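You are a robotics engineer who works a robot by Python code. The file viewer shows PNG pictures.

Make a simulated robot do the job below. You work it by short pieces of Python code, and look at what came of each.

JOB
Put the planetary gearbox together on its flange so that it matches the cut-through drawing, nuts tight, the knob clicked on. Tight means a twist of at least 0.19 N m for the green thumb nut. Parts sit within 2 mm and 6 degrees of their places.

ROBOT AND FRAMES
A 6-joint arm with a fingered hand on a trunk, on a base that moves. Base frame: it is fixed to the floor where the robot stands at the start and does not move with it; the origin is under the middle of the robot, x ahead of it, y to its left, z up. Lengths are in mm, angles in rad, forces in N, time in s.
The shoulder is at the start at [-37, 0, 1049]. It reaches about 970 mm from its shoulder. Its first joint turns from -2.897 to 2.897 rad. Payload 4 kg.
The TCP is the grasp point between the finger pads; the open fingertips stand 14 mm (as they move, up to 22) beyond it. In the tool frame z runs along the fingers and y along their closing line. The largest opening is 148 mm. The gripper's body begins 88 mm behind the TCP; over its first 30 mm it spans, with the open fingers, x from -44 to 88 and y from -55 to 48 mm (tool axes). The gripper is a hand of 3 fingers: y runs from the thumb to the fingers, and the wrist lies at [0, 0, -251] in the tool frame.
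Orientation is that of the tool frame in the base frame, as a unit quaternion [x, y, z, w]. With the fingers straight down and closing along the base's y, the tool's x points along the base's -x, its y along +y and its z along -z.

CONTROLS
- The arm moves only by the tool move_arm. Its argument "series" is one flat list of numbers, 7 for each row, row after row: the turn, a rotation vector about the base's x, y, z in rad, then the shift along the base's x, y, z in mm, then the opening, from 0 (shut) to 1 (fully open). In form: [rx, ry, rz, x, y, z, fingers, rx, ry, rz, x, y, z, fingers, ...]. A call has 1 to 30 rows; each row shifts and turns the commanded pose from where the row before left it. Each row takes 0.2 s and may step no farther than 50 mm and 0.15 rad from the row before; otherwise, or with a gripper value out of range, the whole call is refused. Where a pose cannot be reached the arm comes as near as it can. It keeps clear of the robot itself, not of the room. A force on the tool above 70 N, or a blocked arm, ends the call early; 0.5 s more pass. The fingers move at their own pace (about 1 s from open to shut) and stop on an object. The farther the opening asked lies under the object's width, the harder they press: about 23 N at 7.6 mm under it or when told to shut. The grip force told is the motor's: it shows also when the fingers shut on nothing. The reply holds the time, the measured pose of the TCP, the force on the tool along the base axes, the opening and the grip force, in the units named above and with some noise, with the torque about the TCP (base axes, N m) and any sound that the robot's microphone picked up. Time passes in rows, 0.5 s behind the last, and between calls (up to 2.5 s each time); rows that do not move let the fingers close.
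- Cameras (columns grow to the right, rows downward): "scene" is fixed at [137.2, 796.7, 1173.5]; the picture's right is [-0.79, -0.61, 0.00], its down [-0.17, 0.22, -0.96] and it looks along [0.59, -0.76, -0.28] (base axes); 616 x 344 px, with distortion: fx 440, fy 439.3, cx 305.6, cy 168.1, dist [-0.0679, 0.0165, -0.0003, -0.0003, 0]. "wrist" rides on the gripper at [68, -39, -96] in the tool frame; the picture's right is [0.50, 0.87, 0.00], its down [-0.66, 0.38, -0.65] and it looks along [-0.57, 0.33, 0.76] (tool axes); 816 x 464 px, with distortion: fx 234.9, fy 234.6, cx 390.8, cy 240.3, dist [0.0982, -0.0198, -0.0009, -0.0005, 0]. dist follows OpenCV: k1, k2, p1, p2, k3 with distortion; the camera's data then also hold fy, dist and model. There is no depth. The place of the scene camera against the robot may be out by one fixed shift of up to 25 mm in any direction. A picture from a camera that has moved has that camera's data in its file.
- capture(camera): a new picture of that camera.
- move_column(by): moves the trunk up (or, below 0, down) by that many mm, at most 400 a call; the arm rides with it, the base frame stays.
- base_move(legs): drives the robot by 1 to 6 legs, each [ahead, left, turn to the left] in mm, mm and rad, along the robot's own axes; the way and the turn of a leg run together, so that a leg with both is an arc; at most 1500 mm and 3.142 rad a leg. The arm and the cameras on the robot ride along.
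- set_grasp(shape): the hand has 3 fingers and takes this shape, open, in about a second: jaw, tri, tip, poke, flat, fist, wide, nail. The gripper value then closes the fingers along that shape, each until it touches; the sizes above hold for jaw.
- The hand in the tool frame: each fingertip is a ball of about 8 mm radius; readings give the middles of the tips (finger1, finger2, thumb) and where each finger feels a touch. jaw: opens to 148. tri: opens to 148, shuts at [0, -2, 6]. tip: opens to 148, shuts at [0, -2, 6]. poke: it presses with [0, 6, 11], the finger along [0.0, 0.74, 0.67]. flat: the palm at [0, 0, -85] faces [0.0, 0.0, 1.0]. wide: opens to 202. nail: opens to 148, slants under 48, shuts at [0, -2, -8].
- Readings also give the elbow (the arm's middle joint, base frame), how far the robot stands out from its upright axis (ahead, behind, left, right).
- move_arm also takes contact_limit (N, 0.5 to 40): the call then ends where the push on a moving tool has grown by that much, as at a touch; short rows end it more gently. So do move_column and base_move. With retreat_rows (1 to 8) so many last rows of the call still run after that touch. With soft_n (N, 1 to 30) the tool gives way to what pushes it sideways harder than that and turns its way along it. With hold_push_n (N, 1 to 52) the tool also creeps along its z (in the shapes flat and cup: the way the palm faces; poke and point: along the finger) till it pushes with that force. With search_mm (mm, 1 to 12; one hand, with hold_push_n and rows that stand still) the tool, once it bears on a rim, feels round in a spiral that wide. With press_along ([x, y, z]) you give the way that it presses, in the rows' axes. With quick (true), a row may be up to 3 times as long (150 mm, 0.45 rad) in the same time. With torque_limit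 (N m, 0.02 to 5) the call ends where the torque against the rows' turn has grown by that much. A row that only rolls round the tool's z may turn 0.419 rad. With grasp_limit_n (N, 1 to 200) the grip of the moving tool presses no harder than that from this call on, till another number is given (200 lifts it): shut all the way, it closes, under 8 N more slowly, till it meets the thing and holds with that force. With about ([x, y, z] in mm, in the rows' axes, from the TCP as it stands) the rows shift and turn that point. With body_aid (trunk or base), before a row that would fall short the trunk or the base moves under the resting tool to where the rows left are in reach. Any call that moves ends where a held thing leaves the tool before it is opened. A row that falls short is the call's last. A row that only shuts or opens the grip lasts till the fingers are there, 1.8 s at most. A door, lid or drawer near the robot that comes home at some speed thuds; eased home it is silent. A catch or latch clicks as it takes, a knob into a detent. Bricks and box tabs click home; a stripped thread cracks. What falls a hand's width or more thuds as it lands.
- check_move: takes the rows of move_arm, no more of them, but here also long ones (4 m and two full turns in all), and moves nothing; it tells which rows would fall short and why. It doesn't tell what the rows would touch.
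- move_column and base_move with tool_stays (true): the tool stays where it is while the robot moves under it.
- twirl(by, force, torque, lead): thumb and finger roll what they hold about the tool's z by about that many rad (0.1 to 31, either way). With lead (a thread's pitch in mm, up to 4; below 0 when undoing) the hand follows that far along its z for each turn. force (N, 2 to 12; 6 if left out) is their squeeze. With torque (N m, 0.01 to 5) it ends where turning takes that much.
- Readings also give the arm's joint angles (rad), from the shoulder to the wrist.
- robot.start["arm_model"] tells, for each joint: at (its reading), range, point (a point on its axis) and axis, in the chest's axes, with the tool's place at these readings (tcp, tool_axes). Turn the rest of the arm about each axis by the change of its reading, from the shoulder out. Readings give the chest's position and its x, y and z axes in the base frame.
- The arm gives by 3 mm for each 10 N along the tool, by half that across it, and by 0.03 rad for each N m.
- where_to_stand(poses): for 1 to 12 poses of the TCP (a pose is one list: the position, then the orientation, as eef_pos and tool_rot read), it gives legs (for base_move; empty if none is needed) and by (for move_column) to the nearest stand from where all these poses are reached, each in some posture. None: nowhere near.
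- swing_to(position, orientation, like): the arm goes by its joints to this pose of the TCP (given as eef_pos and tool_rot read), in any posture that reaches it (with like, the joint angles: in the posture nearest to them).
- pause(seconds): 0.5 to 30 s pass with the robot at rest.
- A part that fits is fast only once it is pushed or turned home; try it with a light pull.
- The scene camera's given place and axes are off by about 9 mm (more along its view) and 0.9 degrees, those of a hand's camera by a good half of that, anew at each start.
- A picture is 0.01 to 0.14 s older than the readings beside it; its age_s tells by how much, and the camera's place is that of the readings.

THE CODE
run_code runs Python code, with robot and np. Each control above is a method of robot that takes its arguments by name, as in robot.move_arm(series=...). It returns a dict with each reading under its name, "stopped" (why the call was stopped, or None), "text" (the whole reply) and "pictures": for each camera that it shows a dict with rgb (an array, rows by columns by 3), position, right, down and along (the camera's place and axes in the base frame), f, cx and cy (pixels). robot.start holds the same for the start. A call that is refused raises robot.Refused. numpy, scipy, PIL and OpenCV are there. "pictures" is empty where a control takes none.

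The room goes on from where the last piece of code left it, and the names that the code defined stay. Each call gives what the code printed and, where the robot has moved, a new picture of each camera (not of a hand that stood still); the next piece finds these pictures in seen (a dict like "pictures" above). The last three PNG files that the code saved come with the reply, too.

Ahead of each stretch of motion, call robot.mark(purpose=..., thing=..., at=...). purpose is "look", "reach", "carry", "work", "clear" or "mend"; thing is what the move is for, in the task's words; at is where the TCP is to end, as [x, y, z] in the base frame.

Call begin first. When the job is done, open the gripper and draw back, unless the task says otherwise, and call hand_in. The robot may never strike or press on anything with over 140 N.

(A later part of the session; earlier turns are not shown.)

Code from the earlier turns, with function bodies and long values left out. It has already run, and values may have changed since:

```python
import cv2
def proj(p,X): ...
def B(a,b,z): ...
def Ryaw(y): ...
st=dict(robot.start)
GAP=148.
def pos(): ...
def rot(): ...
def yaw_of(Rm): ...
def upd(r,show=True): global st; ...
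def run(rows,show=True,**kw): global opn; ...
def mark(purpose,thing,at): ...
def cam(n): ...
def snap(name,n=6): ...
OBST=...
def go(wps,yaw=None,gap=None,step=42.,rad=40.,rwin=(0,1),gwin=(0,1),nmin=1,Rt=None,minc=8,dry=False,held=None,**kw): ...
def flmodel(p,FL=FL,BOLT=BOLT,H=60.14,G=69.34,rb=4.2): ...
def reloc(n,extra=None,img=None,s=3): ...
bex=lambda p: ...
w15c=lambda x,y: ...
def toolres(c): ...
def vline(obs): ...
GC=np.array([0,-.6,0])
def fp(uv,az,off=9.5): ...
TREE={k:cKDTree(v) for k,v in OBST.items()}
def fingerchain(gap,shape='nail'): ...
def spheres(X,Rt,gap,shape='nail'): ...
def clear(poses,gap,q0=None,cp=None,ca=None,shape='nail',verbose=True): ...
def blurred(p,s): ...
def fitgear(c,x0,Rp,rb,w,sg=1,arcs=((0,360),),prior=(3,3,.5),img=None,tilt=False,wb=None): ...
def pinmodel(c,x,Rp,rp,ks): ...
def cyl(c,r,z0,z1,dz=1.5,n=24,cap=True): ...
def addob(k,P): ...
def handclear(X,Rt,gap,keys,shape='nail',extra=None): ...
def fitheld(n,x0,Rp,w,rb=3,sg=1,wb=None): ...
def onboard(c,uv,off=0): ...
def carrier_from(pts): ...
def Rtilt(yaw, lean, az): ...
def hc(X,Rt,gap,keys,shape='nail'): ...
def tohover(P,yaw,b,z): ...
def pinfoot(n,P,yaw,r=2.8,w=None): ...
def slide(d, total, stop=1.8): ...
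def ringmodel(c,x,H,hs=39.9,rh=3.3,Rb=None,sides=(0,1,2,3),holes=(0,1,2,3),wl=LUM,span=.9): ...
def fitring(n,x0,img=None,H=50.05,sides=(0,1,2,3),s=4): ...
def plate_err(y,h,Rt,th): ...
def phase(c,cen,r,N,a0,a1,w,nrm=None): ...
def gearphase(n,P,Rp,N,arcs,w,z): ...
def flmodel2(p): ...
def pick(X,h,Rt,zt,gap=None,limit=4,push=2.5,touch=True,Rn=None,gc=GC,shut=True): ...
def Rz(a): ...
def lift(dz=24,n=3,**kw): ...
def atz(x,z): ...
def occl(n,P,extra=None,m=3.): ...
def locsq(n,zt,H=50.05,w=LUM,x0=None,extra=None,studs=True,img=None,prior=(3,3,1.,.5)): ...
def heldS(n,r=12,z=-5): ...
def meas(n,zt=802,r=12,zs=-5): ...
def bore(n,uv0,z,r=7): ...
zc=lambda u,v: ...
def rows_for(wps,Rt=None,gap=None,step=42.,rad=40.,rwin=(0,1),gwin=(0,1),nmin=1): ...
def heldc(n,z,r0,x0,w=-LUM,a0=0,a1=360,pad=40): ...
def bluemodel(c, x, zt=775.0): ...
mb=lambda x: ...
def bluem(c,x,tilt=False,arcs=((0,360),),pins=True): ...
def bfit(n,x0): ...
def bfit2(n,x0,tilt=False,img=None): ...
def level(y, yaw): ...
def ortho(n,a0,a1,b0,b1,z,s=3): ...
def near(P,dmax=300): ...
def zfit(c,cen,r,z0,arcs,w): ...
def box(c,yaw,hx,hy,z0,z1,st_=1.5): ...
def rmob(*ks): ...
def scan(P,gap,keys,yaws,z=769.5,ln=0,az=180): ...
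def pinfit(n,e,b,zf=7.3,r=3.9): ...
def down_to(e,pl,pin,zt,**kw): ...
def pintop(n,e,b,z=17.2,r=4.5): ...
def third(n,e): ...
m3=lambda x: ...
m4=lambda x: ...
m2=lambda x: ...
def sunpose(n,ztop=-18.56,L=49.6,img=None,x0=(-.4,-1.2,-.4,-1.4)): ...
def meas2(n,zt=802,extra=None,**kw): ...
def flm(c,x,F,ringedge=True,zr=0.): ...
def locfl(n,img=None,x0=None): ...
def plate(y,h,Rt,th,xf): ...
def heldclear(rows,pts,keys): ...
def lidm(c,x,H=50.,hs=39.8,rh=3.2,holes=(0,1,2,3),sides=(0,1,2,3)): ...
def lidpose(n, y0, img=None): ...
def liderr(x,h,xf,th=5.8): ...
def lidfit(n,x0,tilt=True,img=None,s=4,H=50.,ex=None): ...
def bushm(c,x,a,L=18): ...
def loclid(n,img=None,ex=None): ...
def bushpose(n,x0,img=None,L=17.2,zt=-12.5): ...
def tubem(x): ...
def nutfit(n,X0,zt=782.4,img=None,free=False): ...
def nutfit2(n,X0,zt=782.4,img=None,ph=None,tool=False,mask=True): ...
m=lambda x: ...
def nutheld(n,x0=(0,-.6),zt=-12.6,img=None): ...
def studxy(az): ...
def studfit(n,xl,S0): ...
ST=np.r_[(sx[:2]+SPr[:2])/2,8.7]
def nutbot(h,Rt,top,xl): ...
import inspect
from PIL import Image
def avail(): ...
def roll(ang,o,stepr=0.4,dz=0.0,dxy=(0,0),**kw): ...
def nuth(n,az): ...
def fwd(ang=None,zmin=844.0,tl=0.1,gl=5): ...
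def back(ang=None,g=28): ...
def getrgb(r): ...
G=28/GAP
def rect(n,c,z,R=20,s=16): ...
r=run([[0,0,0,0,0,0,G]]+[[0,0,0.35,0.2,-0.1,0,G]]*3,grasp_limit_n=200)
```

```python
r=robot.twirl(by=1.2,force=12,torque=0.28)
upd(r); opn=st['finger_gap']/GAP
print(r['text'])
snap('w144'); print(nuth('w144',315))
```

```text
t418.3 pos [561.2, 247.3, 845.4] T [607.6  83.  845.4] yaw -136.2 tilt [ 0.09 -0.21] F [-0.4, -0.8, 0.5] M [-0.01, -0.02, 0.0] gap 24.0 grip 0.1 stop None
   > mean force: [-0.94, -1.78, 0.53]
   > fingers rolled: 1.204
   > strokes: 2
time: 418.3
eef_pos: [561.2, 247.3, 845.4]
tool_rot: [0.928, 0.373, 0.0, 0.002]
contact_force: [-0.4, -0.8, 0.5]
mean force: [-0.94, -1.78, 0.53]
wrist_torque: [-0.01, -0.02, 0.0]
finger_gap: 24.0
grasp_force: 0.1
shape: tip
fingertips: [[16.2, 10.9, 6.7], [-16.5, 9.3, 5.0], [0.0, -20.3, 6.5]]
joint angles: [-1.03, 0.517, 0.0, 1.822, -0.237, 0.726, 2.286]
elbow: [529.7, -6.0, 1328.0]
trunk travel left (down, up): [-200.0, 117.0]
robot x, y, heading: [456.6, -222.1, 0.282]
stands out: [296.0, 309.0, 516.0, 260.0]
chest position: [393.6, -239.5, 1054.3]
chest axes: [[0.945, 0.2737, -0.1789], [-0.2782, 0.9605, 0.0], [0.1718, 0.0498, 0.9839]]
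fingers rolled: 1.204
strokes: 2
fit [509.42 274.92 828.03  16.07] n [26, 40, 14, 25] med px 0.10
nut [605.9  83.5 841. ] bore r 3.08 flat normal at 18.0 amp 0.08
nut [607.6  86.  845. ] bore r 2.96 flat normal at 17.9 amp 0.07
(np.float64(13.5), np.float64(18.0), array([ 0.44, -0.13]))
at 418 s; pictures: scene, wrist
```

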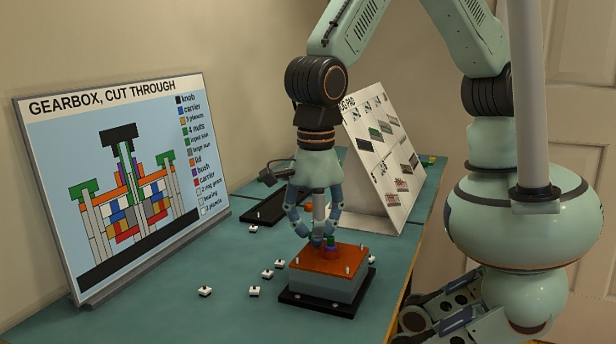

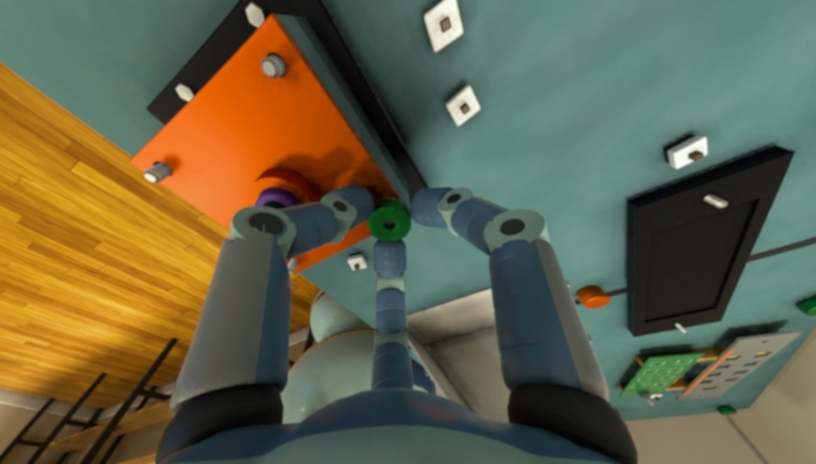

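```python
def recentre(P,ang,g=28,**kw):
    d=np.array(P)-pos(); n=max(2,int(np.ceil(abs(ang)/0.4)))
    return run([[0,0,0,0,0,0,g/GAP]]*(1 if opn<0.1 else 0)+[[0,0,ang/n,d[0]/n,d[1]/n,d[2]/n,g/GAP]]*n,**kw)
yaw_t=18.0-90   # on the flats
recentre([559.1,247.6,843.5],np.radians(yaw_t-yaw_of(rot())))
r=run([[0,0,0,0,0,0,0]]*2,grasp_limit_n=20)
r=roll(0.7,0,0.035,torque_limit=0.25)
print(r['text'])
```

```text
t419.5 pos [558.1, 248.0, 844.0] T [604.8  84.6 844. ] yaw -71.9 tilt [0.29 0.21] F [-0.1, -0.2, 4.0] M [-0.07, 0.18, -0.02] gap 29.0 grip 0.0 stop None
   > joints allow a turn about the tool's z of: [1.745, -4.189]
t420.5 pos [558.3, 247.6, 842.9] T [604.9  84.1 842.9] yaw -72.2 tilt [0.23 0.12] F [-0.2, -2.4, 10.2] M [-0.03, 0.03, 0.03] gap 15.9 grip 20.2 stop None
   > mean force: [-0.17, -0.4, 3.18]
   > joints allow a turn about the tool's z of: [1.745, -4.189]
t425.0 pos [557.1, 255.9, 842.4] T [606.1  92.4 842.4] yaw -112.2 tilt [0.06 0.32] F [-5.0, 19.0, 0.4] M [0.07, 0.03, -0.04] gap 6.7 grip 19.9 stop None
   > touch: [-, -, [-0.5, -7.2, 6.1]]
   > joints allow a turn about the tool's z of: [1.047, -4.887]
time: 425.0
eef_pos: [557.1, 255.9, 842.4]
tool_rot: [0.83, 0.558, 0.002, -0.002]
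contact_force: [-5.0, 19.0, 0.4]
wrist_torque: [0.07, 0.03, -0.04]
finger_gap: 6.7
grasp_force: 19.9
shape: tip
fingertips: [[5.5, -6.9, -0.3], [11.2, 7.1, -5.7], [-0.3, -8.6, 3.6]]
touch: [-, -, [-0.5, -7.2, 6.1]]
joint angles: [-1.037, 0.525, 0.0, 1.813, -0.236, 0.717, 1.876]
elbow: [526.3, -2.6, 1327.4]
joints allow a turn about the tool's z of: [1.047, -4.887]
trunk travel left (down, up): [-200.0, 117.0]
robot x, y, heading: [456.6, -222.0, 0.282]
stands out: [280.0, 309.0, 537.0, 260.0]
chest position: [394.9, -238.0, 1054.8]
chest axes: [[0.9451, 0.2735, -0.179], [-0.2783, 0.9605, -0.0017], [0.1715, 0.0514, 0.9838]]
at 425 s; pictures: scene, wrist
```

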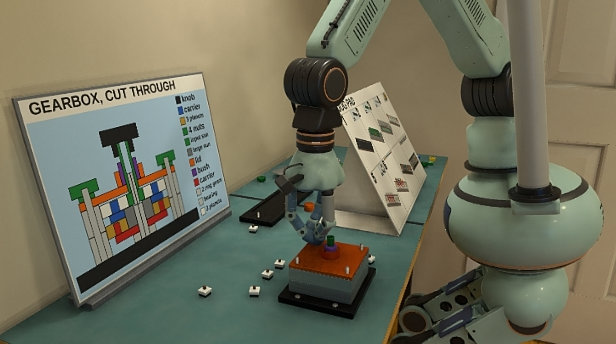

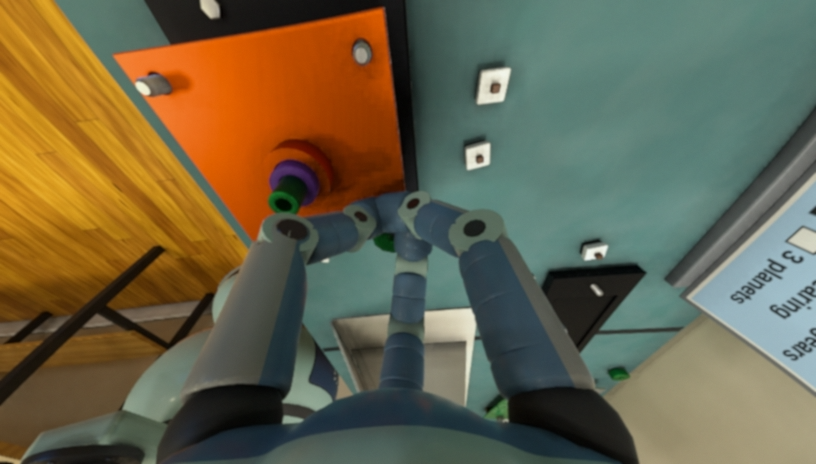

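```python
mark('mend','green thumb nut 1: let go after the grip rode over it',[558.5,247.6,845])
G=30/GAP
r=run([[0,0,0,0,0,1.0,G],[0,0,0,0,0,0,G],[0,0,0,0,0,0,G],[0,0,0,0,0,0,G]])
print(r['text'])
snap('w145'); print(nuth('w145',315))
```

```text
t426.3 pos [561.1, 252.2, 851.5] T [608.9  87.8 851.5] yaw -112.2 tilt [0.25 0.45] F [4.4, 9.8, 17.6] M [-0.19, -0.05, 0.03] gap 31.0 grip 0.1 stop None
   > mean force: [1.73, 7.63, 11.02]
   > touch: [-, [-14.1, 5.9, 9.5], -]
   > joints allow a turn about the tool's z of: [1.047, -4.887]
time: 426.3
eef_pos: [561.1, 252.2, 851.5]
tool_rot: [0.83, 0.558, 0.004, -0.002]
contact_force: [4.4, 9.8, 17.6]
mean force: [1.73, 7.63, 11.02]
wrist_torque: [-0.19, -0.05, 0.03]
finger_gap: 31.0
grasp_force: 0.1
shape: tip
fingertips: [[18.6, 12.0, 6.3], [-14.3, 11.1, 1.0], [-0.2, -22.8, 6.7]]
touch: [-, [-14.1, 5.9, 9.5], -]
joint angles: [-1.035, 0.51, 0.0, 1.813, -0.237, 0.733, 1.873]
elbow: [528.0, -5.4, 1331.5]
joints allow a turn about the tool's z of: [1.047, -4.887]
trunk travel left (down, up): [-200.0, 117.0]
robot x, y, heading: [456.7, -222.0, 0.28]
stands out: [293.0, 309.0, 534.0, 260.0]
chest position: [394.1, -239.0, 1053.8]
chest axes: [[0.945, 0.2736, -0.179], [-0.2781, 0.9606, 0.0002], [0.1719, 0.0496, 0.9839]]
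fit [510.46 274.5  828.56  16.21] n [33, 34, 30, 4] med px 0.10
nut [606.3  84.  841.6] bore r 3.47 flat normal at 20.0 amp 0.15
nut [606.7  83.5 845.6] bore r 3.46 flat normal at 18.3 amp 0.14
(np.float64(17.35), np.float64(20.0), array([0.08, 0.12]))
at 426 s; pictures: scene, wrist
```

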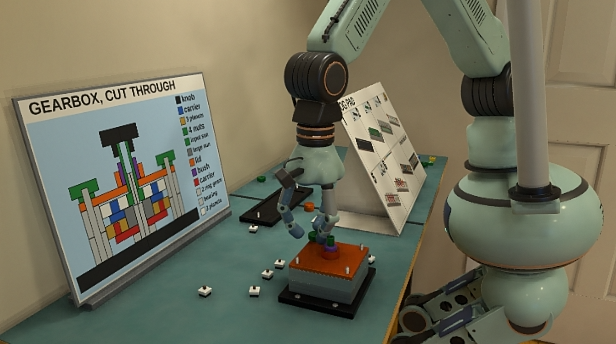

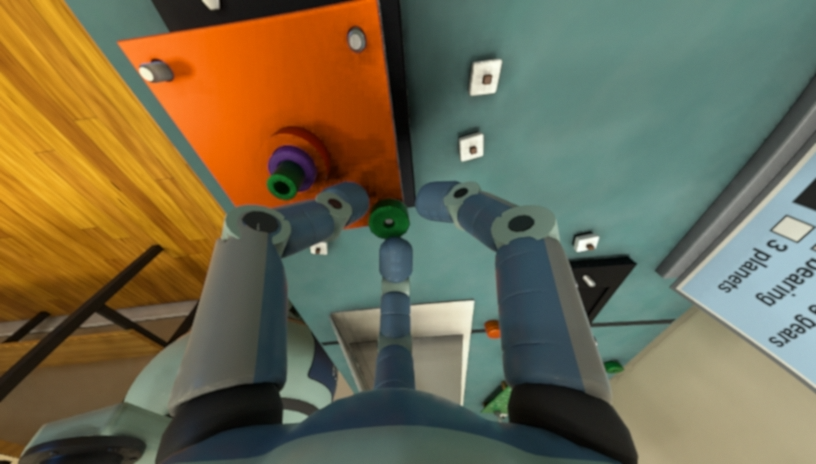

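```python
r=run([[0,0,0,0,0,7,G],[0,0,0,0,0,7,G],[0,0,0,0,0,0,G]])
print(r['text'])
snap('w146'); print(nuth('w146',315))
Image.fromarray(np.hstack([rect(n,(559.3,247.4),841.2) for n in ('w144','w145','w146')])).save('a.png')
```

```text
t427.3 pos [559.2, 248.5, 857.4] T [606.   84.7 857.4] yaw -112.0 tilt [ 0.22 -0.13] F [-0.6, 0.0, 0.2] M [0.04, 0.01, 0.01] gap 29.4 grip 0.1 stop None
   > joints allow a turn about the tool's z of: [1.047, -4.887]
time: 427.3
eef_pos: [559.2, 248.5, 857.4]
tool_rot: [0.829, 0.559, 0.001, 0.002]
contact_force: [-0.6, 0.0, 0.2]
wrist_torque: [0.04, 0.01, 0.01]
finger_gap: 29.4
grasp_force: 0.1
shape: tip
fingertips: [[18.6, 12.0, 6.3], [-21.2, 12.1, 7.1], [-0.2, -22.8, 6.7]]
joint angles: [-1.037, 0.492, 0.0, 1.822, -0.23, 0.747, 1.868]
elbow: [528.7, -14.5, 1335.7]
joints allow a turn about the tool's z of: [1.047, -4.887]
trunk travel left (down, up): [-200.0, 117.0]
robot x, y, heading: [456.6, -222.1, 0.282]
stands out: [291.0, 309.0, 531.0, 260.0]
chest position: [393.8, -238.9, 1053.7]
chest axes: [[0.945, 0.2737, -0.1789], [-0.2782, 0.9605, -0.0001], [0.1718, 0.0498, 0.9839]]
fit [509.93 274.85 827.18  16.32] n [32, 22, 33] med px 0.10
nut [606.2  84.  840.2] bore r 3.46 flat normal at 21.2 amp 0.11
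nut [606.4  84.9 844.2] bore r 1.76 flat normal at 27.3 amp 0.01
(np.float64(11.97), np.float64(21.2), array([-0.07, -0.  ]))
at 427 s; pictures: scene, wrist, a.png
```

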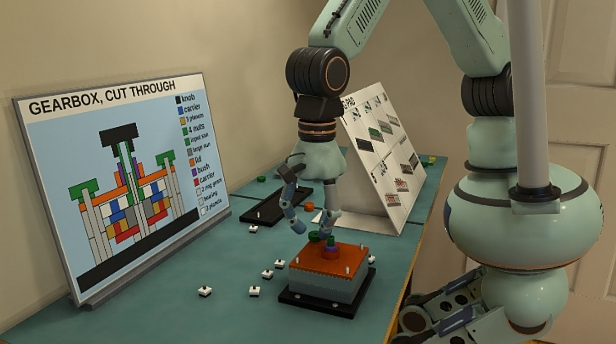

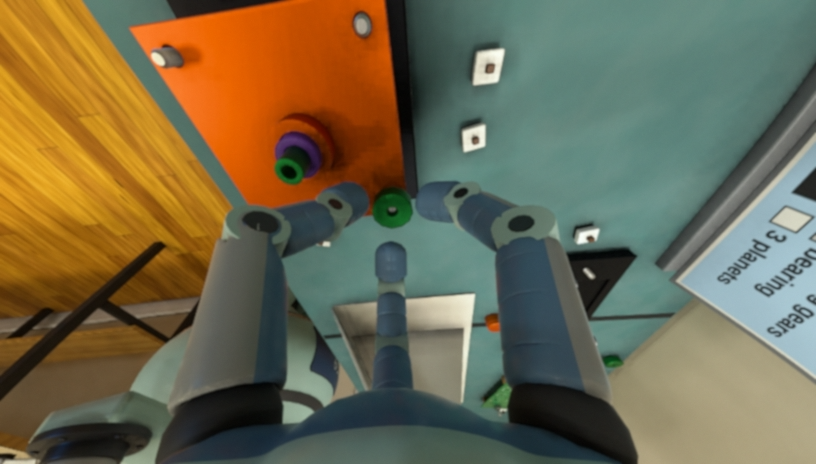

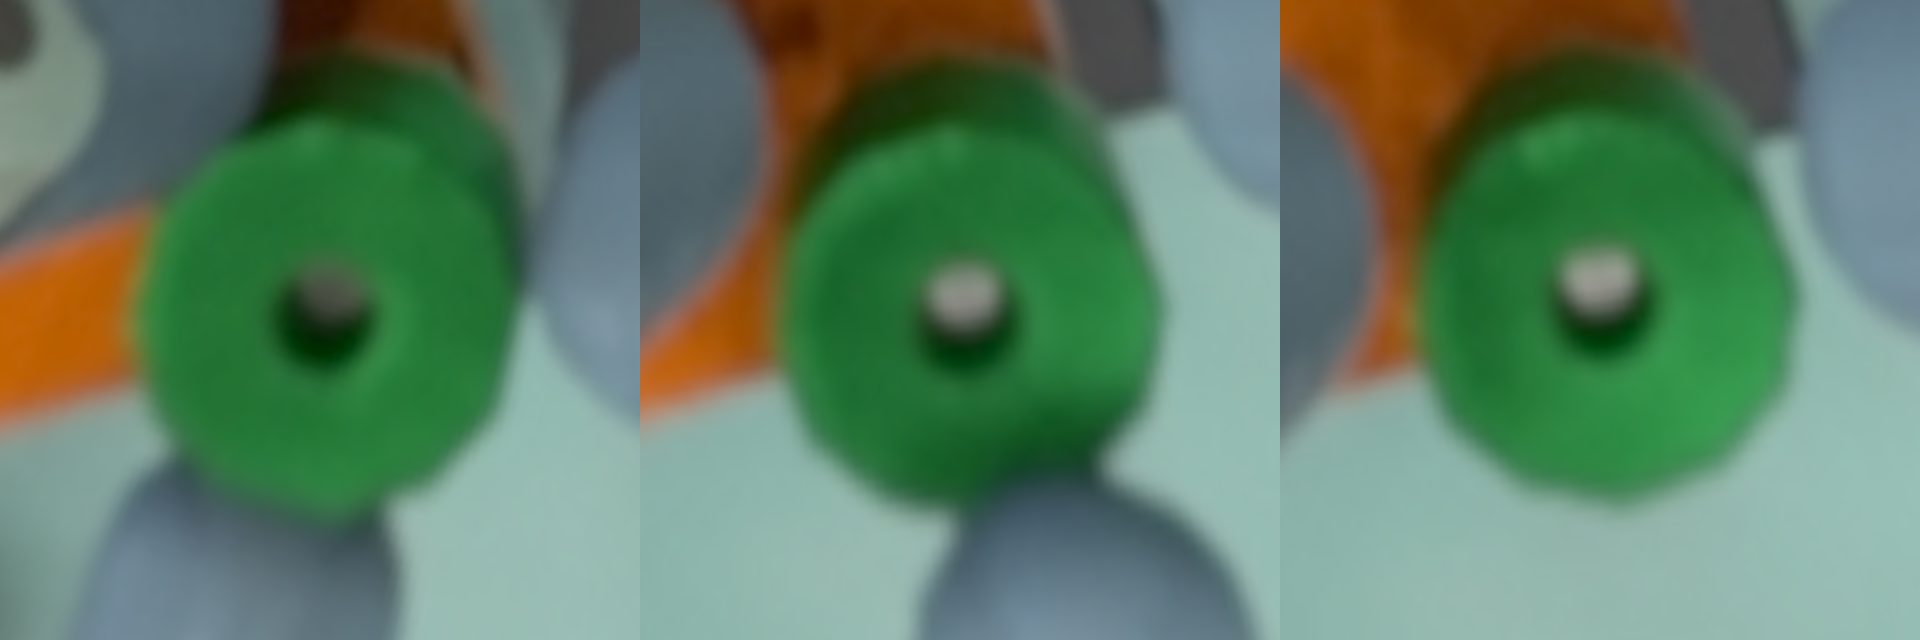

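```python
import dis
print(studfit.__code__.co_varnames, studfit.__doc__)
res={}
for n,azs in (('w138',(45,225)),('w141',(45,225)),('w143',(45,225)),('w146',(45,135)),('w145',(45,135)),('w144',(45,135)),('w134',(45,135,225)),('w133',(225,)),('w142',(45,135))):
    xl=loclid(n)[0]
    for az in azs:
        S0=xl[:3]+Rz(az-315)@ST
        try:
            s=studfit(n,xl,S0)
            print(n,az,s, np.round(S0,2))
        except Exception as ex: print(n,az,ex)
```

```text
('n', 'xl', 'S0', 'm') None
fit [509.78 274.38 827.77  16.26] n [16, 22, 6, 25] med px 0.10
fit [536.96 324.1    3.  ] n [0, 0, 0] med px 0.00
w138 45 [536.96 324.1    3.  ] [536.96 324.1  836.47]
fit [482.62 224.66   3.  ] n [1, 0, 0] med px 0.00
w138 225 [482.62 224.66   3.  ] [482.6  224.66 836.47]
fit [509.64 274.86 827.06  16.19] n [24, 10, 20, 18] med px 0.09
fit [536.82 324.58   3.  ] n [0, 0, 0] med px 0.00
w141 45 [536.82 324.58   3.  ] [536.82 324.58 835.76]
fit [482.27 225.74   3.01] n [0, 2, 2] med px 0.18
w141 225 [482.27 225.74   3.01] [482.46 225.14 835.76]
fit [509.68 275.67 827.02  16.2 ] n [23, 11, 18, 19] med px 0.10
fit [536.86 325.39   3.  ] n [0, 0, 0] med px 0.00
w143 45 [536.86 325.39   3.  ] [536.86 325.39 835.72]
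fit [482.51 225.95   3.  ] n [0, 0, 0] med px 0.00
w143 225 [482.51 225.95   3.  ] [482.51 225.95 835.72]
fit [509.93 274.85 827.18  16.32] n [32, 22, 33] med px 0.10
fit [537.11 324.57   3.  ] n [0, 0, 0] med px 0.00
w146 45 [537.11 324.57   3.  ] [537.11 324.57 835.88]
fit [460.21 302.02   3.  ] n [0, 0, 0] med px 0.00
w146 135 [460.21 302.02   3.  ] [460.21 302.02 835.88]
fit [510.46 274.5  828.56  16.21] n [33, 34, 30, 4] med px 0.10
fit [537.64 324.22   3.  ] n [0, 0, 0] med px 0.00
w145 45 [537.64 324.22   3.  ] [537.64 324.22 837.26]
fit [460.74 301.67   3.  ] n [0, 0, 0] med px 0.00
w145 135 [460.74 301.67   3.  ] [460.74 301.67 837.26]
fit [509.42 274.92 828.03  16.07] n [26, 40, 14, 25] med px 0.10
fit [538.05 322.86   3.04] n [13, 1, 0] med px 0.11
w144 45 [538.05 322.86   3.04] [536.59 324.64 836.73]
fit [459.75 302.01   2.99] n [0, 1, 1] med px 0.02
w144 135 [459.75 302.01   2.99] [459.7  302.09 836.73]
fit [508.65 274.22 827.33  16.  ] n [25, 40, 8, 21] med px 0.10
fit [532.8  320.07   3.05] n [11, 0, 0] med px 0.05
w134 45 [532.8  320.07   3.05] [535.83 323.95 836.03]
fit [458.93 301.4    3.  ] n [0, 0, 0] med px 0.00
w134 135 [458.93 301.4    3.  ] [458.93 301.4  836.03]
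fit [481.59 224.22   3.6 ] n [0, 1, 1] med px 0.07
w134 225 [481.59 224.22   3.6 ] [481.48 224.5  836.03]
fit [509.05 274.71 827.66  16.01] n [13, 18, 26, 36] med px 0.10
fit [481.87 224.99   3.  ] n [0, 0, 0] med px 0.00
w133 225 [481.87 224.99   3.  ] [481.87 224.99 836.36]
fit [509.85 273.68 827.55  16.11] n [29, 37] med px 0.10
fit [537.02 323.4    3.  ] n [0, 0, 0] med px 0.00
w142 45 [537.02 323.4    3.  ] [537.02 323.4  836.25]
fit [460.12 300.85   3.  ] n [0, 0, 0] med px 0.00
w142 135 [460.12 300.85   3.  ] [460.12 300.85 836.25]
at 427 s; pictures: none, as the robot has not moved
```

```python
XL={}
outs=[]
lst=[('w138',45),('w141',45),('w146',45),('w144',45),('w146',135),('w142',135),('w144',135),('w134',135),('w138',225),('w141',225),('w143',225),('w133',225)]
for n,az in lst:
    if n not in XL: XL[n]=loclid(n)[0]
    S0=XL[n][:3]+Rz(az-315)@ST
    o=rect(n,S0,S0[2],R=10,s=20).copy()
    cv2.circle(o,(200,200),60,(0,0,255),1); cv2.drawMarker(o,(200,200),(255,0,0),cv2.MARKER_CROSS,14,1)
    cv2.putText(o,f'{n} {az}',(5,20),0,0.6,(255,255,255),1)
    outs.append(o)
Image.fromarray(np.vstack([np.hstack(outs[i:i+4]) for i in (0,4,8)])).save('a.png')
```

```text
fit [509.78 274.38 827.77  16.26] n [16, 22, 6, 25] med px 0.10
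fit [509.64 274.86 827.06  16.19] n [24, 10, 20, 18] med px 0.09
fit [509.93 274.85 827.18  16.32] n [32, 22, 33] med px 0.10
fit [509.42 274.92 828.03  16.07] n [26, 40, 14, 25] med px 0.10
fit [509.85 273.68 827.55  16.11] n [29, 37] med px 0.10
fit [508.65 274.22 827.33  16.  ] n [25, 40, 8, 21] med px 0.10
fit [509.68 275.67 827.02  16.2 ] n [23, 11, 18, 19] med px 0.10
fit [509.05 274.71 827.66  16.01] n [13, 18, 26, 36] med px 0.10
at 427 s; pictures: a.png
```

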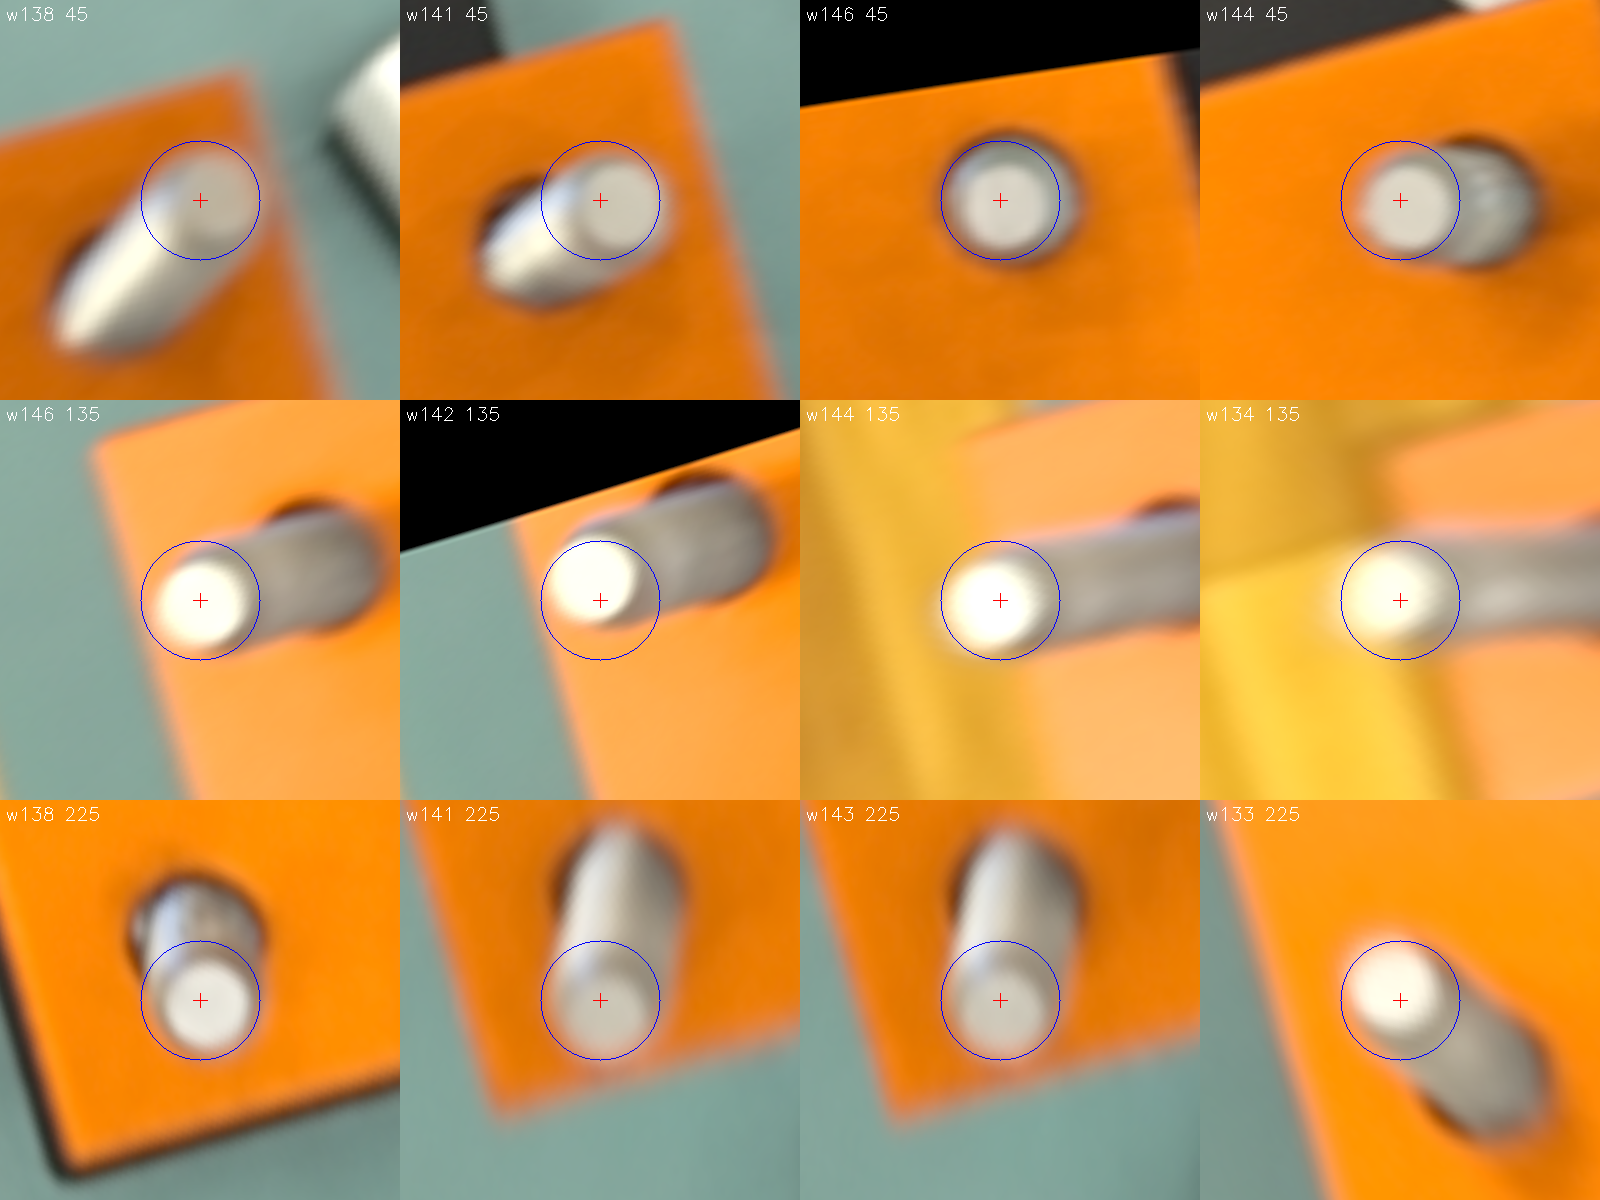

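```python
NA=B(521,-627,782.4)
nn=near(NA); print(nn[:10] if hasattr(nn,'__len__') else nn)
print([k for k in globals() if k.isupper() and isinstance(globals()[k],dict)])
```

```text
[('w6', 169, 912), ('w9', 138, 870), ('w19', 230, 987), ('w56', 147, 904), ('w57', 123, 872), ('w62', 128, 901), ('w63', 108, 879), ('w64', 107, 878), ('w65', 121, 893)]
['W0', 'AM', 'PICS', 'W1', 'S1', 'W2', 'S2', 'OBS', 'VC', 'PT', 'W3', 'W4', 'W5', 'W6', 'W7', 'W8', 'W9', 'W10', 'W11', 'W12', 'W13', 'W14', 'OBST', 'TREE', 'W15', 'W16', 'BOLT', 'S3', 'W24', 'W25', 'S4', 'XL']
at 427 s; pictures: none, as the robot has not moved
```

```python
outs=[]
for n in ('w6','w56','w62','w65'):
    o=ortho(n,440,620,-720,-540,776,s=3)
    outs.append(np.array(o))
Image.fromarray(np.hstack(outs).astype(np.uint8)).save('a.png')
for n in ('w6','w9','w56','w57','w62','w63','w64','w65'):
    try: print(n,nutfit2(n,NA[:2])[:2])
    except Exception as ex: print(n,ex)
print(list(OBST.keys()))
```

```text
nut [ 520.2 -626.   782.4] bore r 2.88 flat normal at 16.6 amp 0.06
w6 (array([ 672.57, -458.33,  782.4 ]), np.float64(16.609781559120957))
nut [ 520.8 -625.7  782.4] bore r 2.91 flat normal at 19.8 amp 0.10
w9 (array([ 673.14, -457.93,  782.4 ]), np.float64(19.7914804188162))
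nut [ 520.7 -626.7  782.4] bore r 3.37 flat normal at 16.1 amp 0.15
w56 (array([ 673.24, -458.87,  782.4 ]), np.float64(16.119115920668595))
nut [ 520.8 -626.9  782.4] bore r 3.30 flat normal at 15.8 amp 0.15
w57 (array([ 673.41, -459.04,  782.4 ]), np.float64(15.844435840211808))
nut [ 520.7 -625.5  782.4] bore r 3.25 flat normal at 16.9 amp 0.14
w62 (array([ 672.97, -457.77,  782.4 ]), np.float64(16.885939183623044))
nut [ 520.8 -626.6  782.4] bore r 3.26 flat normal at 17.1 amp 0.16
w63 (array([ 673.39, -458.79,  782.4 ]), np.float64(17.064443676193992))
nut [ 520.1 -626.2  782.4] bore r 3.24 flat normal at 17.2 amp 0.15
w64 (array([ 672.54, -458.55,  782.4 ]), np.float64(17.20850080124383))
nut [ 520.6 -626.   782.4] bore r 3.25 flat normal at 16.9 amp 0.14
w65 (array([ 672.99, -458.25,  782.4 ]), np.float64(16.863960513106427))
['card', 'cardbase', 'fin', 'drawing', 'wall', 'studs', 'tray', 'shaft', 'sunI', 'bush', 'nutD', 'planets', 'ring', 'ring2', 'nutB', 'nutC', 'nutA', 'wp1', 'wp2', 'wp3', 'sw', 'lid', 'blue']
at 427 s; pictures: none, as the robot has not moved
```

```python
print([o.shape for o in outs])
Image.fromarray(np.hstack(outs).astype(np.uint8)).save('c.png')
NA=np.array([673.1,-458.5,782.4])
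for k,v in OBST.items(): print(k, None if v is None else (np.shape(v), np.round(np.min(v,0)),np.round(np.max(v,0))))
```

```text
[(540, 540, 3), (540, 540, 3), (540, 540, 3), (540, 540, 3)]
card ((14400, 3), array([ 504., -367.,  774.]), array([ 767.,   79., 1036.]))
cardbase ((5625, 3), array([ 506., -366.,  771.]), array([817.,  93., 771.]))
fin ((1296, 3), array([ 577., -161.,  772.]), array([ 750., -112.,  960.]))
drawing ((105300, 3), array([749., 159., 780.]), array([ 931.,  569., 1087.]))
wall ((108900, 3), array([ 777., -603.,  760.]), array([1163.,  743., 1300.]))
studs ((1872, 3), array([457., 222., 781.]), array([562., 327., 838.]))
tray ((11025, 3), array([735., -63., 781.]), array([875., 185., 782.]))
shaft ((936, 3), array([504., 268., 810.]), array([516., 280., 860.]))
sunI ((1008, 3), array([ 797., -108.,  770.]), array([817., -88., 820.]))
bush ((480, 3), array([1032., -361.,  770.]), array([1051., -342.,  788.]))
nutD ((432, 3), array([1054., -462.,  770.]), array([1078., -438.,  783.]))
planets ((1152, 3), array([480., 238., 796.]), array([546., 303., 805.]))
ring ((11128, 3), array([448., 212., 800.]), array([572., 336., 847.]))
ring2 ((8976, 3), array([625., 260., 769.]), array([761., 396., 791.]))
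nutB ((456, 3), array([684., 138., 769.]), array([709., 163., 782.]))
nutC ((456, 3), array([956., -58., 769.]), array([981., -33., 782.]))
nutA ((456, 3), array([ 661., -471.,  769.]), array([ 686., -446.,  782.]))
wp1 ((432, 3), array([682., 199., 769.]), array([711., 228., 779.]))
wp2 ((432, 3), array([738., 225., 769.]), array([767., 254., 779.]))
wp3 ((432, 3), array([894., -25., 769.]), array([923.,   4., 779.]))
sw ((4518, 3), array([491., 153., 769.]), array([765., 425., 784.]))
lid ((6736, 3), array([528.,  81., 769.]), array([657., 210., 788.]))
blue ((1824, 3), array([480., 239., 804.]), array([544., 304., 820.]))
at 427 s; pictures: none, as the robot has not moved
```

```python
Image.fromarray(np.vstack([np.hstack(outs[:2]),np.hstack(outs[2:])]).astype(np.uint8)).save('a.png')
print(list(TREE.keys()))
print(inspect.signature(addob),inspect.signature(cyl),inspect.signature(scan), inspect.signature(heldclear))
```

```text
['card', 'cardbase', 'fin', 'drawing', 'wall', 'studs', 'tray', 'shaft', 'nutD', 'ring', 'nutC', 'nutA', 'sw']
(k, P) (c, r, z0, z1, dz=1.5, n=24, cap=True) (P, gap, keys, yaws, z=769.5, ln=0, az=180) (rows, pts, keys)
at 427 s; pictures: a.png
```

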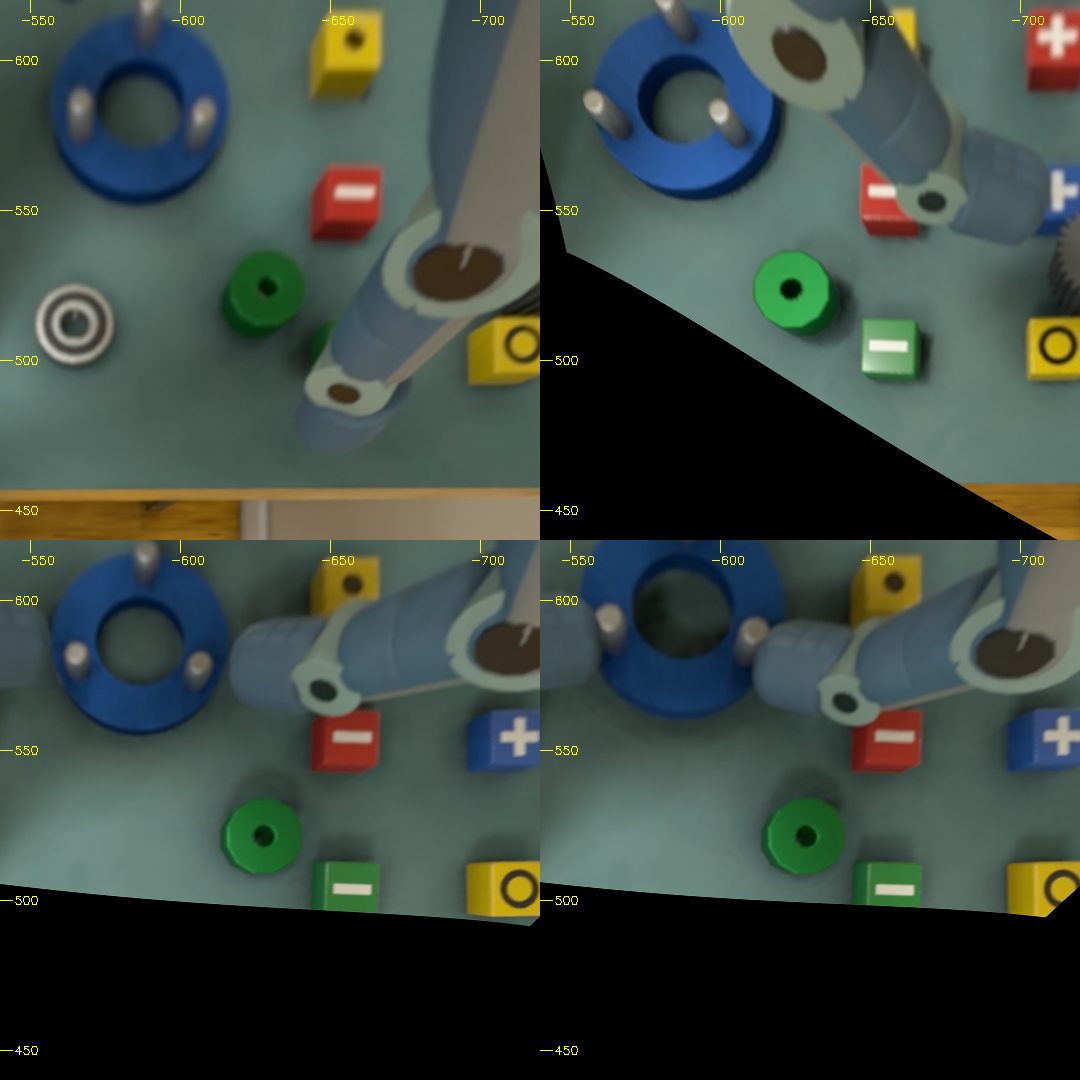

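```python
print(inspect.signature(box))
def tbox(a0,a1,b0,b1,z0,z1,d=2.0):
    A,Bb,Z=np.meshgrid(np.arange(a0,a1+.01,d),np.arange(b0,b1+.01,d),np.arange(z0,z1+.01,d))
    return np.array([B(a,b,z) for a,b,z in zip(A.ravel(),Bb.ravel(),Z.ravel())])
addob('capsA',np.vstack([tbox(493.5,512.5,-666,-646,770,783),tbox(541,561,-666,-645,770,783),tbox(588,610,-667,-645,770,783)]))
rmob('nutA')
addob('nut1',cyl(np.array([559.4,247.4]),12.5,829,842))
for yw in (-96,-92,-88,-84,-208,-212,28):
    print(yw,[ (k,np.round(handclear(np.array([NA[0],NA[1],783.8]),Ryaw(yw),32,[k],shape='tip')[0] if isinstance(handclear(np.array([NA[0],NA[1],783.8]),Ryaw(yw),32,[k],shape='tip'),tuple) else 0,1), handclear(np.array([NA[0],NA[1],783.8]),Ryaw(yw),32,[k],shape='tip')) for k in ('card','capsA')])
```

```text
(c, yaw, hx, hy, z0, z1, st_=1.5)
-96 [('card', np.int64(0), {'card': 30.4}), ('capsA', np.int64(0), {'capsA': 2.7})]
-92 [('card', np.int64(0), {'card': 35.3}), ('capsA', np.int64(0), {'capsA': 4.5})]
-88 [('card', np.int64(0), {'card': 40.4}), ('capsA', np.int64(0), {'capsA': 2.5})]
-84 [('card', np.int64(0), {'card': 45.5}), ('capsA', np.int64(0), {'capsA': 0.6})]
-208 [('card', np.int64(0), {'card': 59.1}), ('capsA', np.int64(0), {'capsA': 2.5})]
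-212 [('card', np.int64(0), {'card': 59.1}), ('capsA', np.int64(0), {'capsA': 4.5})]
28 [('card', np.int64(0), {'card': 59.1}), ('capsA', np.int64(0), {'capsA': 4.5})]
at 427 s; pictures: none, as the robot has not moved
```

```python
H=np.array([NA[0],NA[1],812.0])-Ryaw(-92)@GC
p0=pos()
wps=[p0+[8,0,25],B(700,60,897),B(800,-70,897),B(810,-560,890),B(720,-680,875),B(560,-665,850),H+[0,0,14],H]
r=go(wps,yaw=-92,gap=31,dry=True,minc=3)
print(len(r) if r is not None else None)
```

```text
ik err 0.0 q [ 1.03  0.32  0.    2.38  0.43  0.38 -1.11] {'card': (36.6, 'cam', 25), 'studs': (23.2, 'finger', 0), 'shaft': (17.2, 'finger', 0), 'ring': (21.4, 'finger', 0), 'capsA': (19.0, 'finger', 29), 'nut1': (15.3, 'finger', 0)}
NOT RUN 30 rows 15.3 every row is in reach
None
at 427 s; pictures: scene, wrist
```

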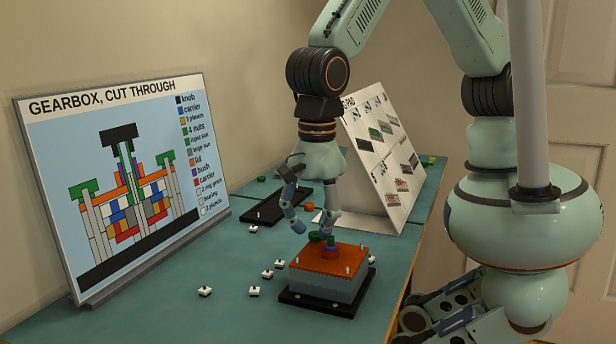

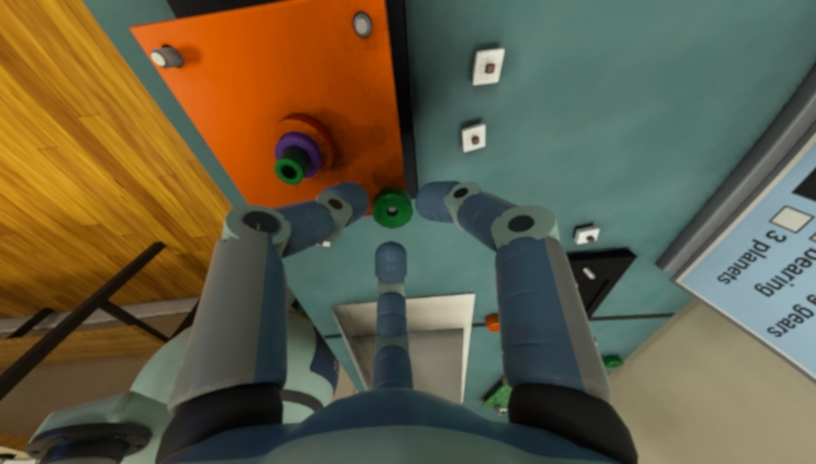

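```python
mark('reach','green thumb nut 2',[NA[0],NA[1],783.8])
r=go(wps,yaw=-92,gap=30,minc=3)
snap('w147'); print(nutfit2('w147',NA[:2])[:2])
```

```text
ik err 0.0 q [ 1.03  0.32  0.    2.38  0.43  0.38 -1.11] {'card': (36.6, 'cam', 25), 'studs': (23.2, 'finger', 0), 'shaft': (17.2, 'finger', 0), 'ring': (21.4, 'finger', 0), 'capsA': (19.0, 'finger', 29), 'nut1': (15.3, 'finger', 0)}
t433.9 pos [672.9, -458.7, 814.7] T [ 520.4 -626.4  814.7] yaw -92.3 tilt [-0.16  0.17] F [-0.4, 0.2, -1.0] M [-0.01, -0.01, -0.01] gap 29.0 grip 0.1 stop None
   > joints allow a turn about the tool's z of: [4.014, -1.92]
nut [ 520.3 -626.1  782.4] bore r 3.00 flat normal at 16.8 amp 0.11
(array([ 672.77, -458.43,  782.4 ]), np.float64(16.761434089207345))
at 434 s; pictures: scene, wrist
```

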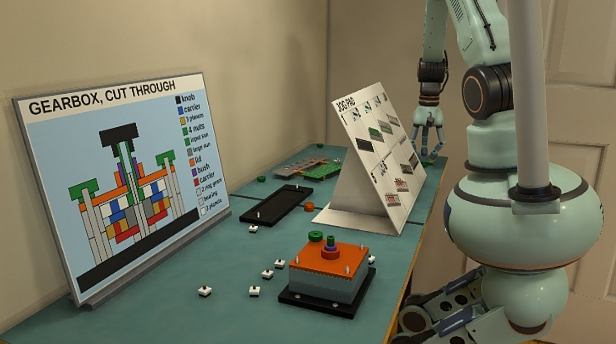

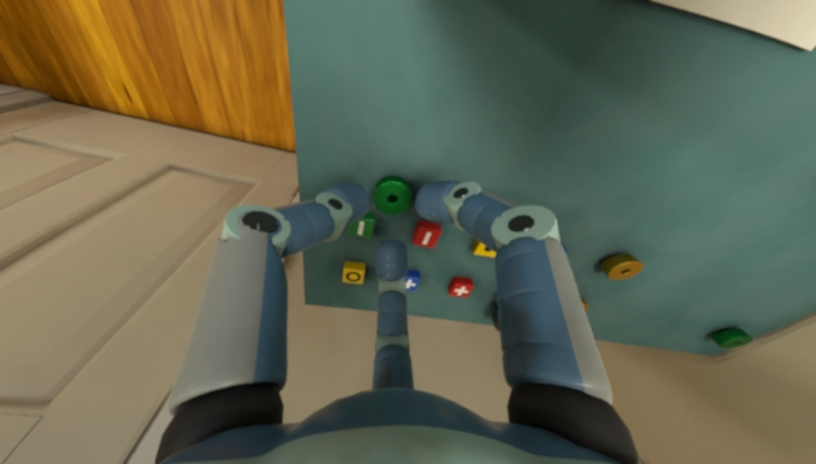

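```python
G=30/GAP
d=np.array([672.8,-458.4,784.8])-pos()
rows=[[0,0,0,d[0]*f,d[1]*f,d[2]*f,G] for f in (0.4,0.3,0.2,0.1)]
r=run(rows,contact_limit=2.5)
snap('w148'); print(nutfit2('w148',NA[:2])[:2])
print(r['text'])
```

```text
t435.9 pos [673.7, -458.2, 786.5] T [ 521.3 -626.1  786.5] yaw -92.3 tilt [-0.16  0.17] F [0.4, -0.5, 0.8] M [-0.02, -0.02, 0.0] gap 29.1 grip 0.0 stop stopped in row 4: the force on the tool changed by as much as was asked; the commanded pose now lies on the row's line, as far along as the tool got
   > touch: [-, -, [-2.4, -25.1, 14.7]]
   > joints allow a turn about the tool's z of: [4.189, -1.745]
   > stopped in row 4: the force on the tool changed by as much as was asked; the commanded pose now lies on the row's line, as far along as the tool got
nut [ 520.9 -626.5  782.4] bore r 2.99 flat normal at 15.9 amp 0.11
(array([ 673.4 , -458.66,  782.4 ]), np.float64(15.92084122615505))
time: 435.9
eef_pos: [673.7, -458.2, 786.5]
tool_rot: [0.721, 0.693, 0.0, -0.002]
contact_force: [0.4, -0.5, 0.8]
wrist_torque: [-0.02, -0.02, 0.0]
finger_gap: 29.1
grasp_force: 0.0
shape: tip
fingertips: [[20.1, 10.9, 5.7], [-19.6, 12.2, 6.2], [-0.2, -22.8, 6.7]]
touch: [-, -, [-2.4, -25.1, 14.7]]
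joint angles: [1.016, 0.403, 0.0, 2.375, 0.52, 0.311, -1.19]
elbow: [614.8, -339.1, 1355.0]
joints allow a turn about the tool's z of: [4.189, -1.745]
trunk travel left (down, up): [-200.0, 117.0]
robot x, y, heading: [456.6, -222.1, 0.282]
stands out: [260.0, 309.0, 356.0, 353.0]
chest position: [393.9, -238.9, 1053.7]
chest axes: [[0.945, 0.2737, -0.1789], [-0.2782, 0.9605, 0.0], [0.1718, 0.0498, 0.9839]]
stopped in row 4: the force on the tool changed by as much as was asked; the commanded pose now lies on the row's line, as far along as the tool got
at 436 s; pictures: scene, wrist
```

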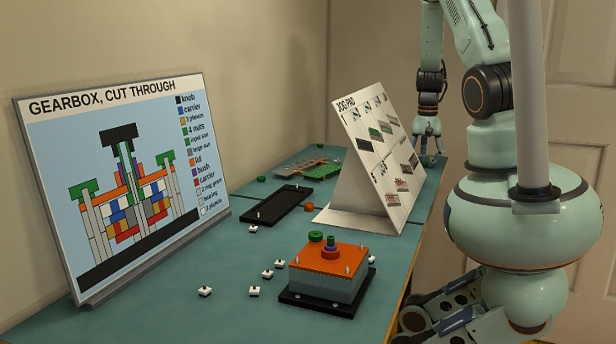

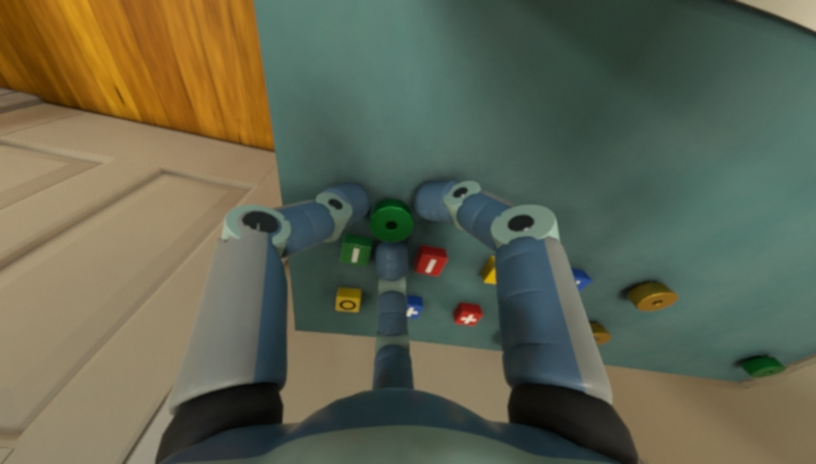

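```python
r=run([[0,0,0,0,0,0,0]]*2,grasp_limit_n=5)
print(r['text'].split('joint angles')[0])
mark('carry','green thumb nut 2 to the front-left stud',[460.5,301.5,847])
r=run([[0,0,0,0,0,6,0],[0,0,0,0,0,10,0],[0,0,0,0,0,14,0]])
snap('w149'); print(nutheld('w149',x0=(0,0),zt=3)[:-1] if isinstance(nutheld('w149',x0=(0,0),zt=3),tuple) else nutheld('w149',x0=(0,0),zt=3))
```

```text
t437.0 pos [673.7, -458.1, 786.4] T [ 521.3 -626.1  786.4] yaw -92.3 tilt [-0.16  0.17] F [0.0, -0.4, -0.2] M [-0.02, -0.03, -0.01] gap 21.7 grip 4.9 stop None
   > mean force: [0.0, 0.02, 0.87]
   > touch: [[11.1, 6.3, 6.3], [-11.2, 6.7, 5.4], [-0.4, -12.0, 4.2]]
   > joints allow a turn about the tool's z of: [4.189, -1.745]
time: 437.0
eef_pos: [673.7, -458.1, 786.4]
tool_rot: [0.721, 0.693, 0.0, -0.002]
contact_force: [0.0, -0.4, -0.2]
mean force: [0.0, 0.02, 0.87]
wrist_torque: [-0.02, -0.03, -0.01]
finger_gap: 21.7
grasp_force: 4.9
shape: tip
fingertips: [[15.9, 8.8, 6.4], [-15.9, 9.3, 4.7], [0.5, -17.5, 5.3]]
touch: [[11.1, 6.3, 6.3], [-11.2, 6.7, 5.4], [-0.4, -12.0, 4.2]]

t438.0 pos [673.7, -458.3, 814.9] T [ 521.3 -626.2  814.9] yaw -92.3 tilt [0.   0.16] F [0.1, -0.3, -0.4] M [0.01, 0.02, 0.01] gap 20.5 grip 5.1 stop None
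   > touch: [[10.7, 4.8, 6.0], [-10.4, 6.6, 6.4], [-1.3, -12.5, 6.0]]
   > joints allow a turn about the tool's z of: [4.014, -1.92]
nut top in tool [0.07 0.34 3.  ] tips [0.1  0.83 6.57]
nut top in tool [0.07 0.34 3.  ] tips [0.1  0.83 6.57]
(array([0.07, 0.34, 3.  ]),)
at 438 s; pictures: scene, wrist
```

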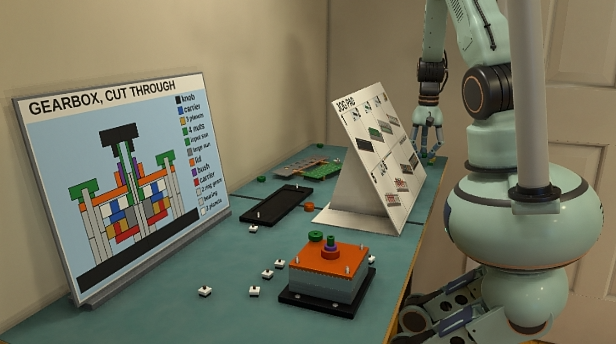

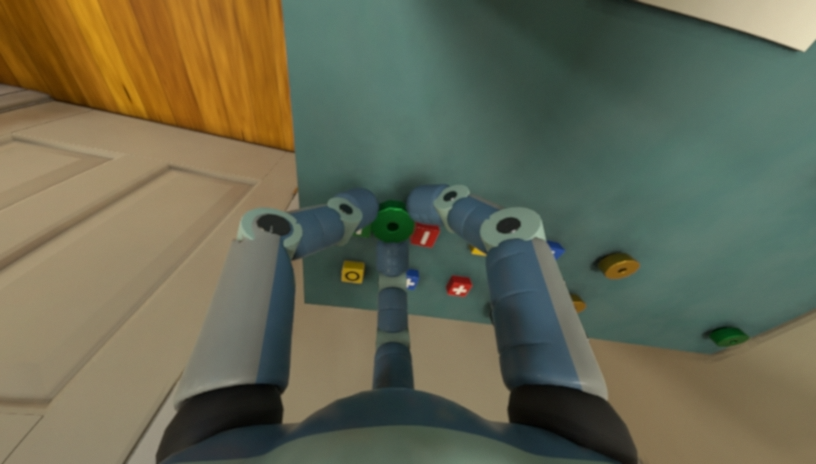

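```python
STU={315:ST.copy(),45:Rz(90)@ST+[0.3,0,0],135:Rz(180)@ST+[0.2,0,0],225:Rz(270)@ST+[0.1,0,0]}
for k in STU: STU[k][2]=9.2
LM=np.array([509.6,274.5,828.5])
S=LM+STU[135]
H=np.array([S[0],S[1],868.0])
p0=pos()
wps=[p0+[0,0,12],B(560,-665,852),B(720,-680,875),B(810,-560,890),B(800,-70,897),B(680,100,902),B(560,150,900),H+[0,0,16],H]
r=go(wps,yaw=12,rwin=(0.5,0.97),minc=8,dry=True,step=46)
```

```text
ik err 0.0 q [-1.25  0.58  0.    1.68 -0.23  0.84 -0.1 ] {'card': (37.4, 'cam', 3), 'studs': (20.0, 'finger', 29), 'shaft': (24.0, 'finger', 27), 'ring': (24.3, 'finger', 29), 'capsA': (33.7, 'finger', 0), 'nut1': (45.7, 'finger', 25)}
NOT RUN 30 rows 20.0 every row is in reach
at 438 s; pictures: scene, wrist
```

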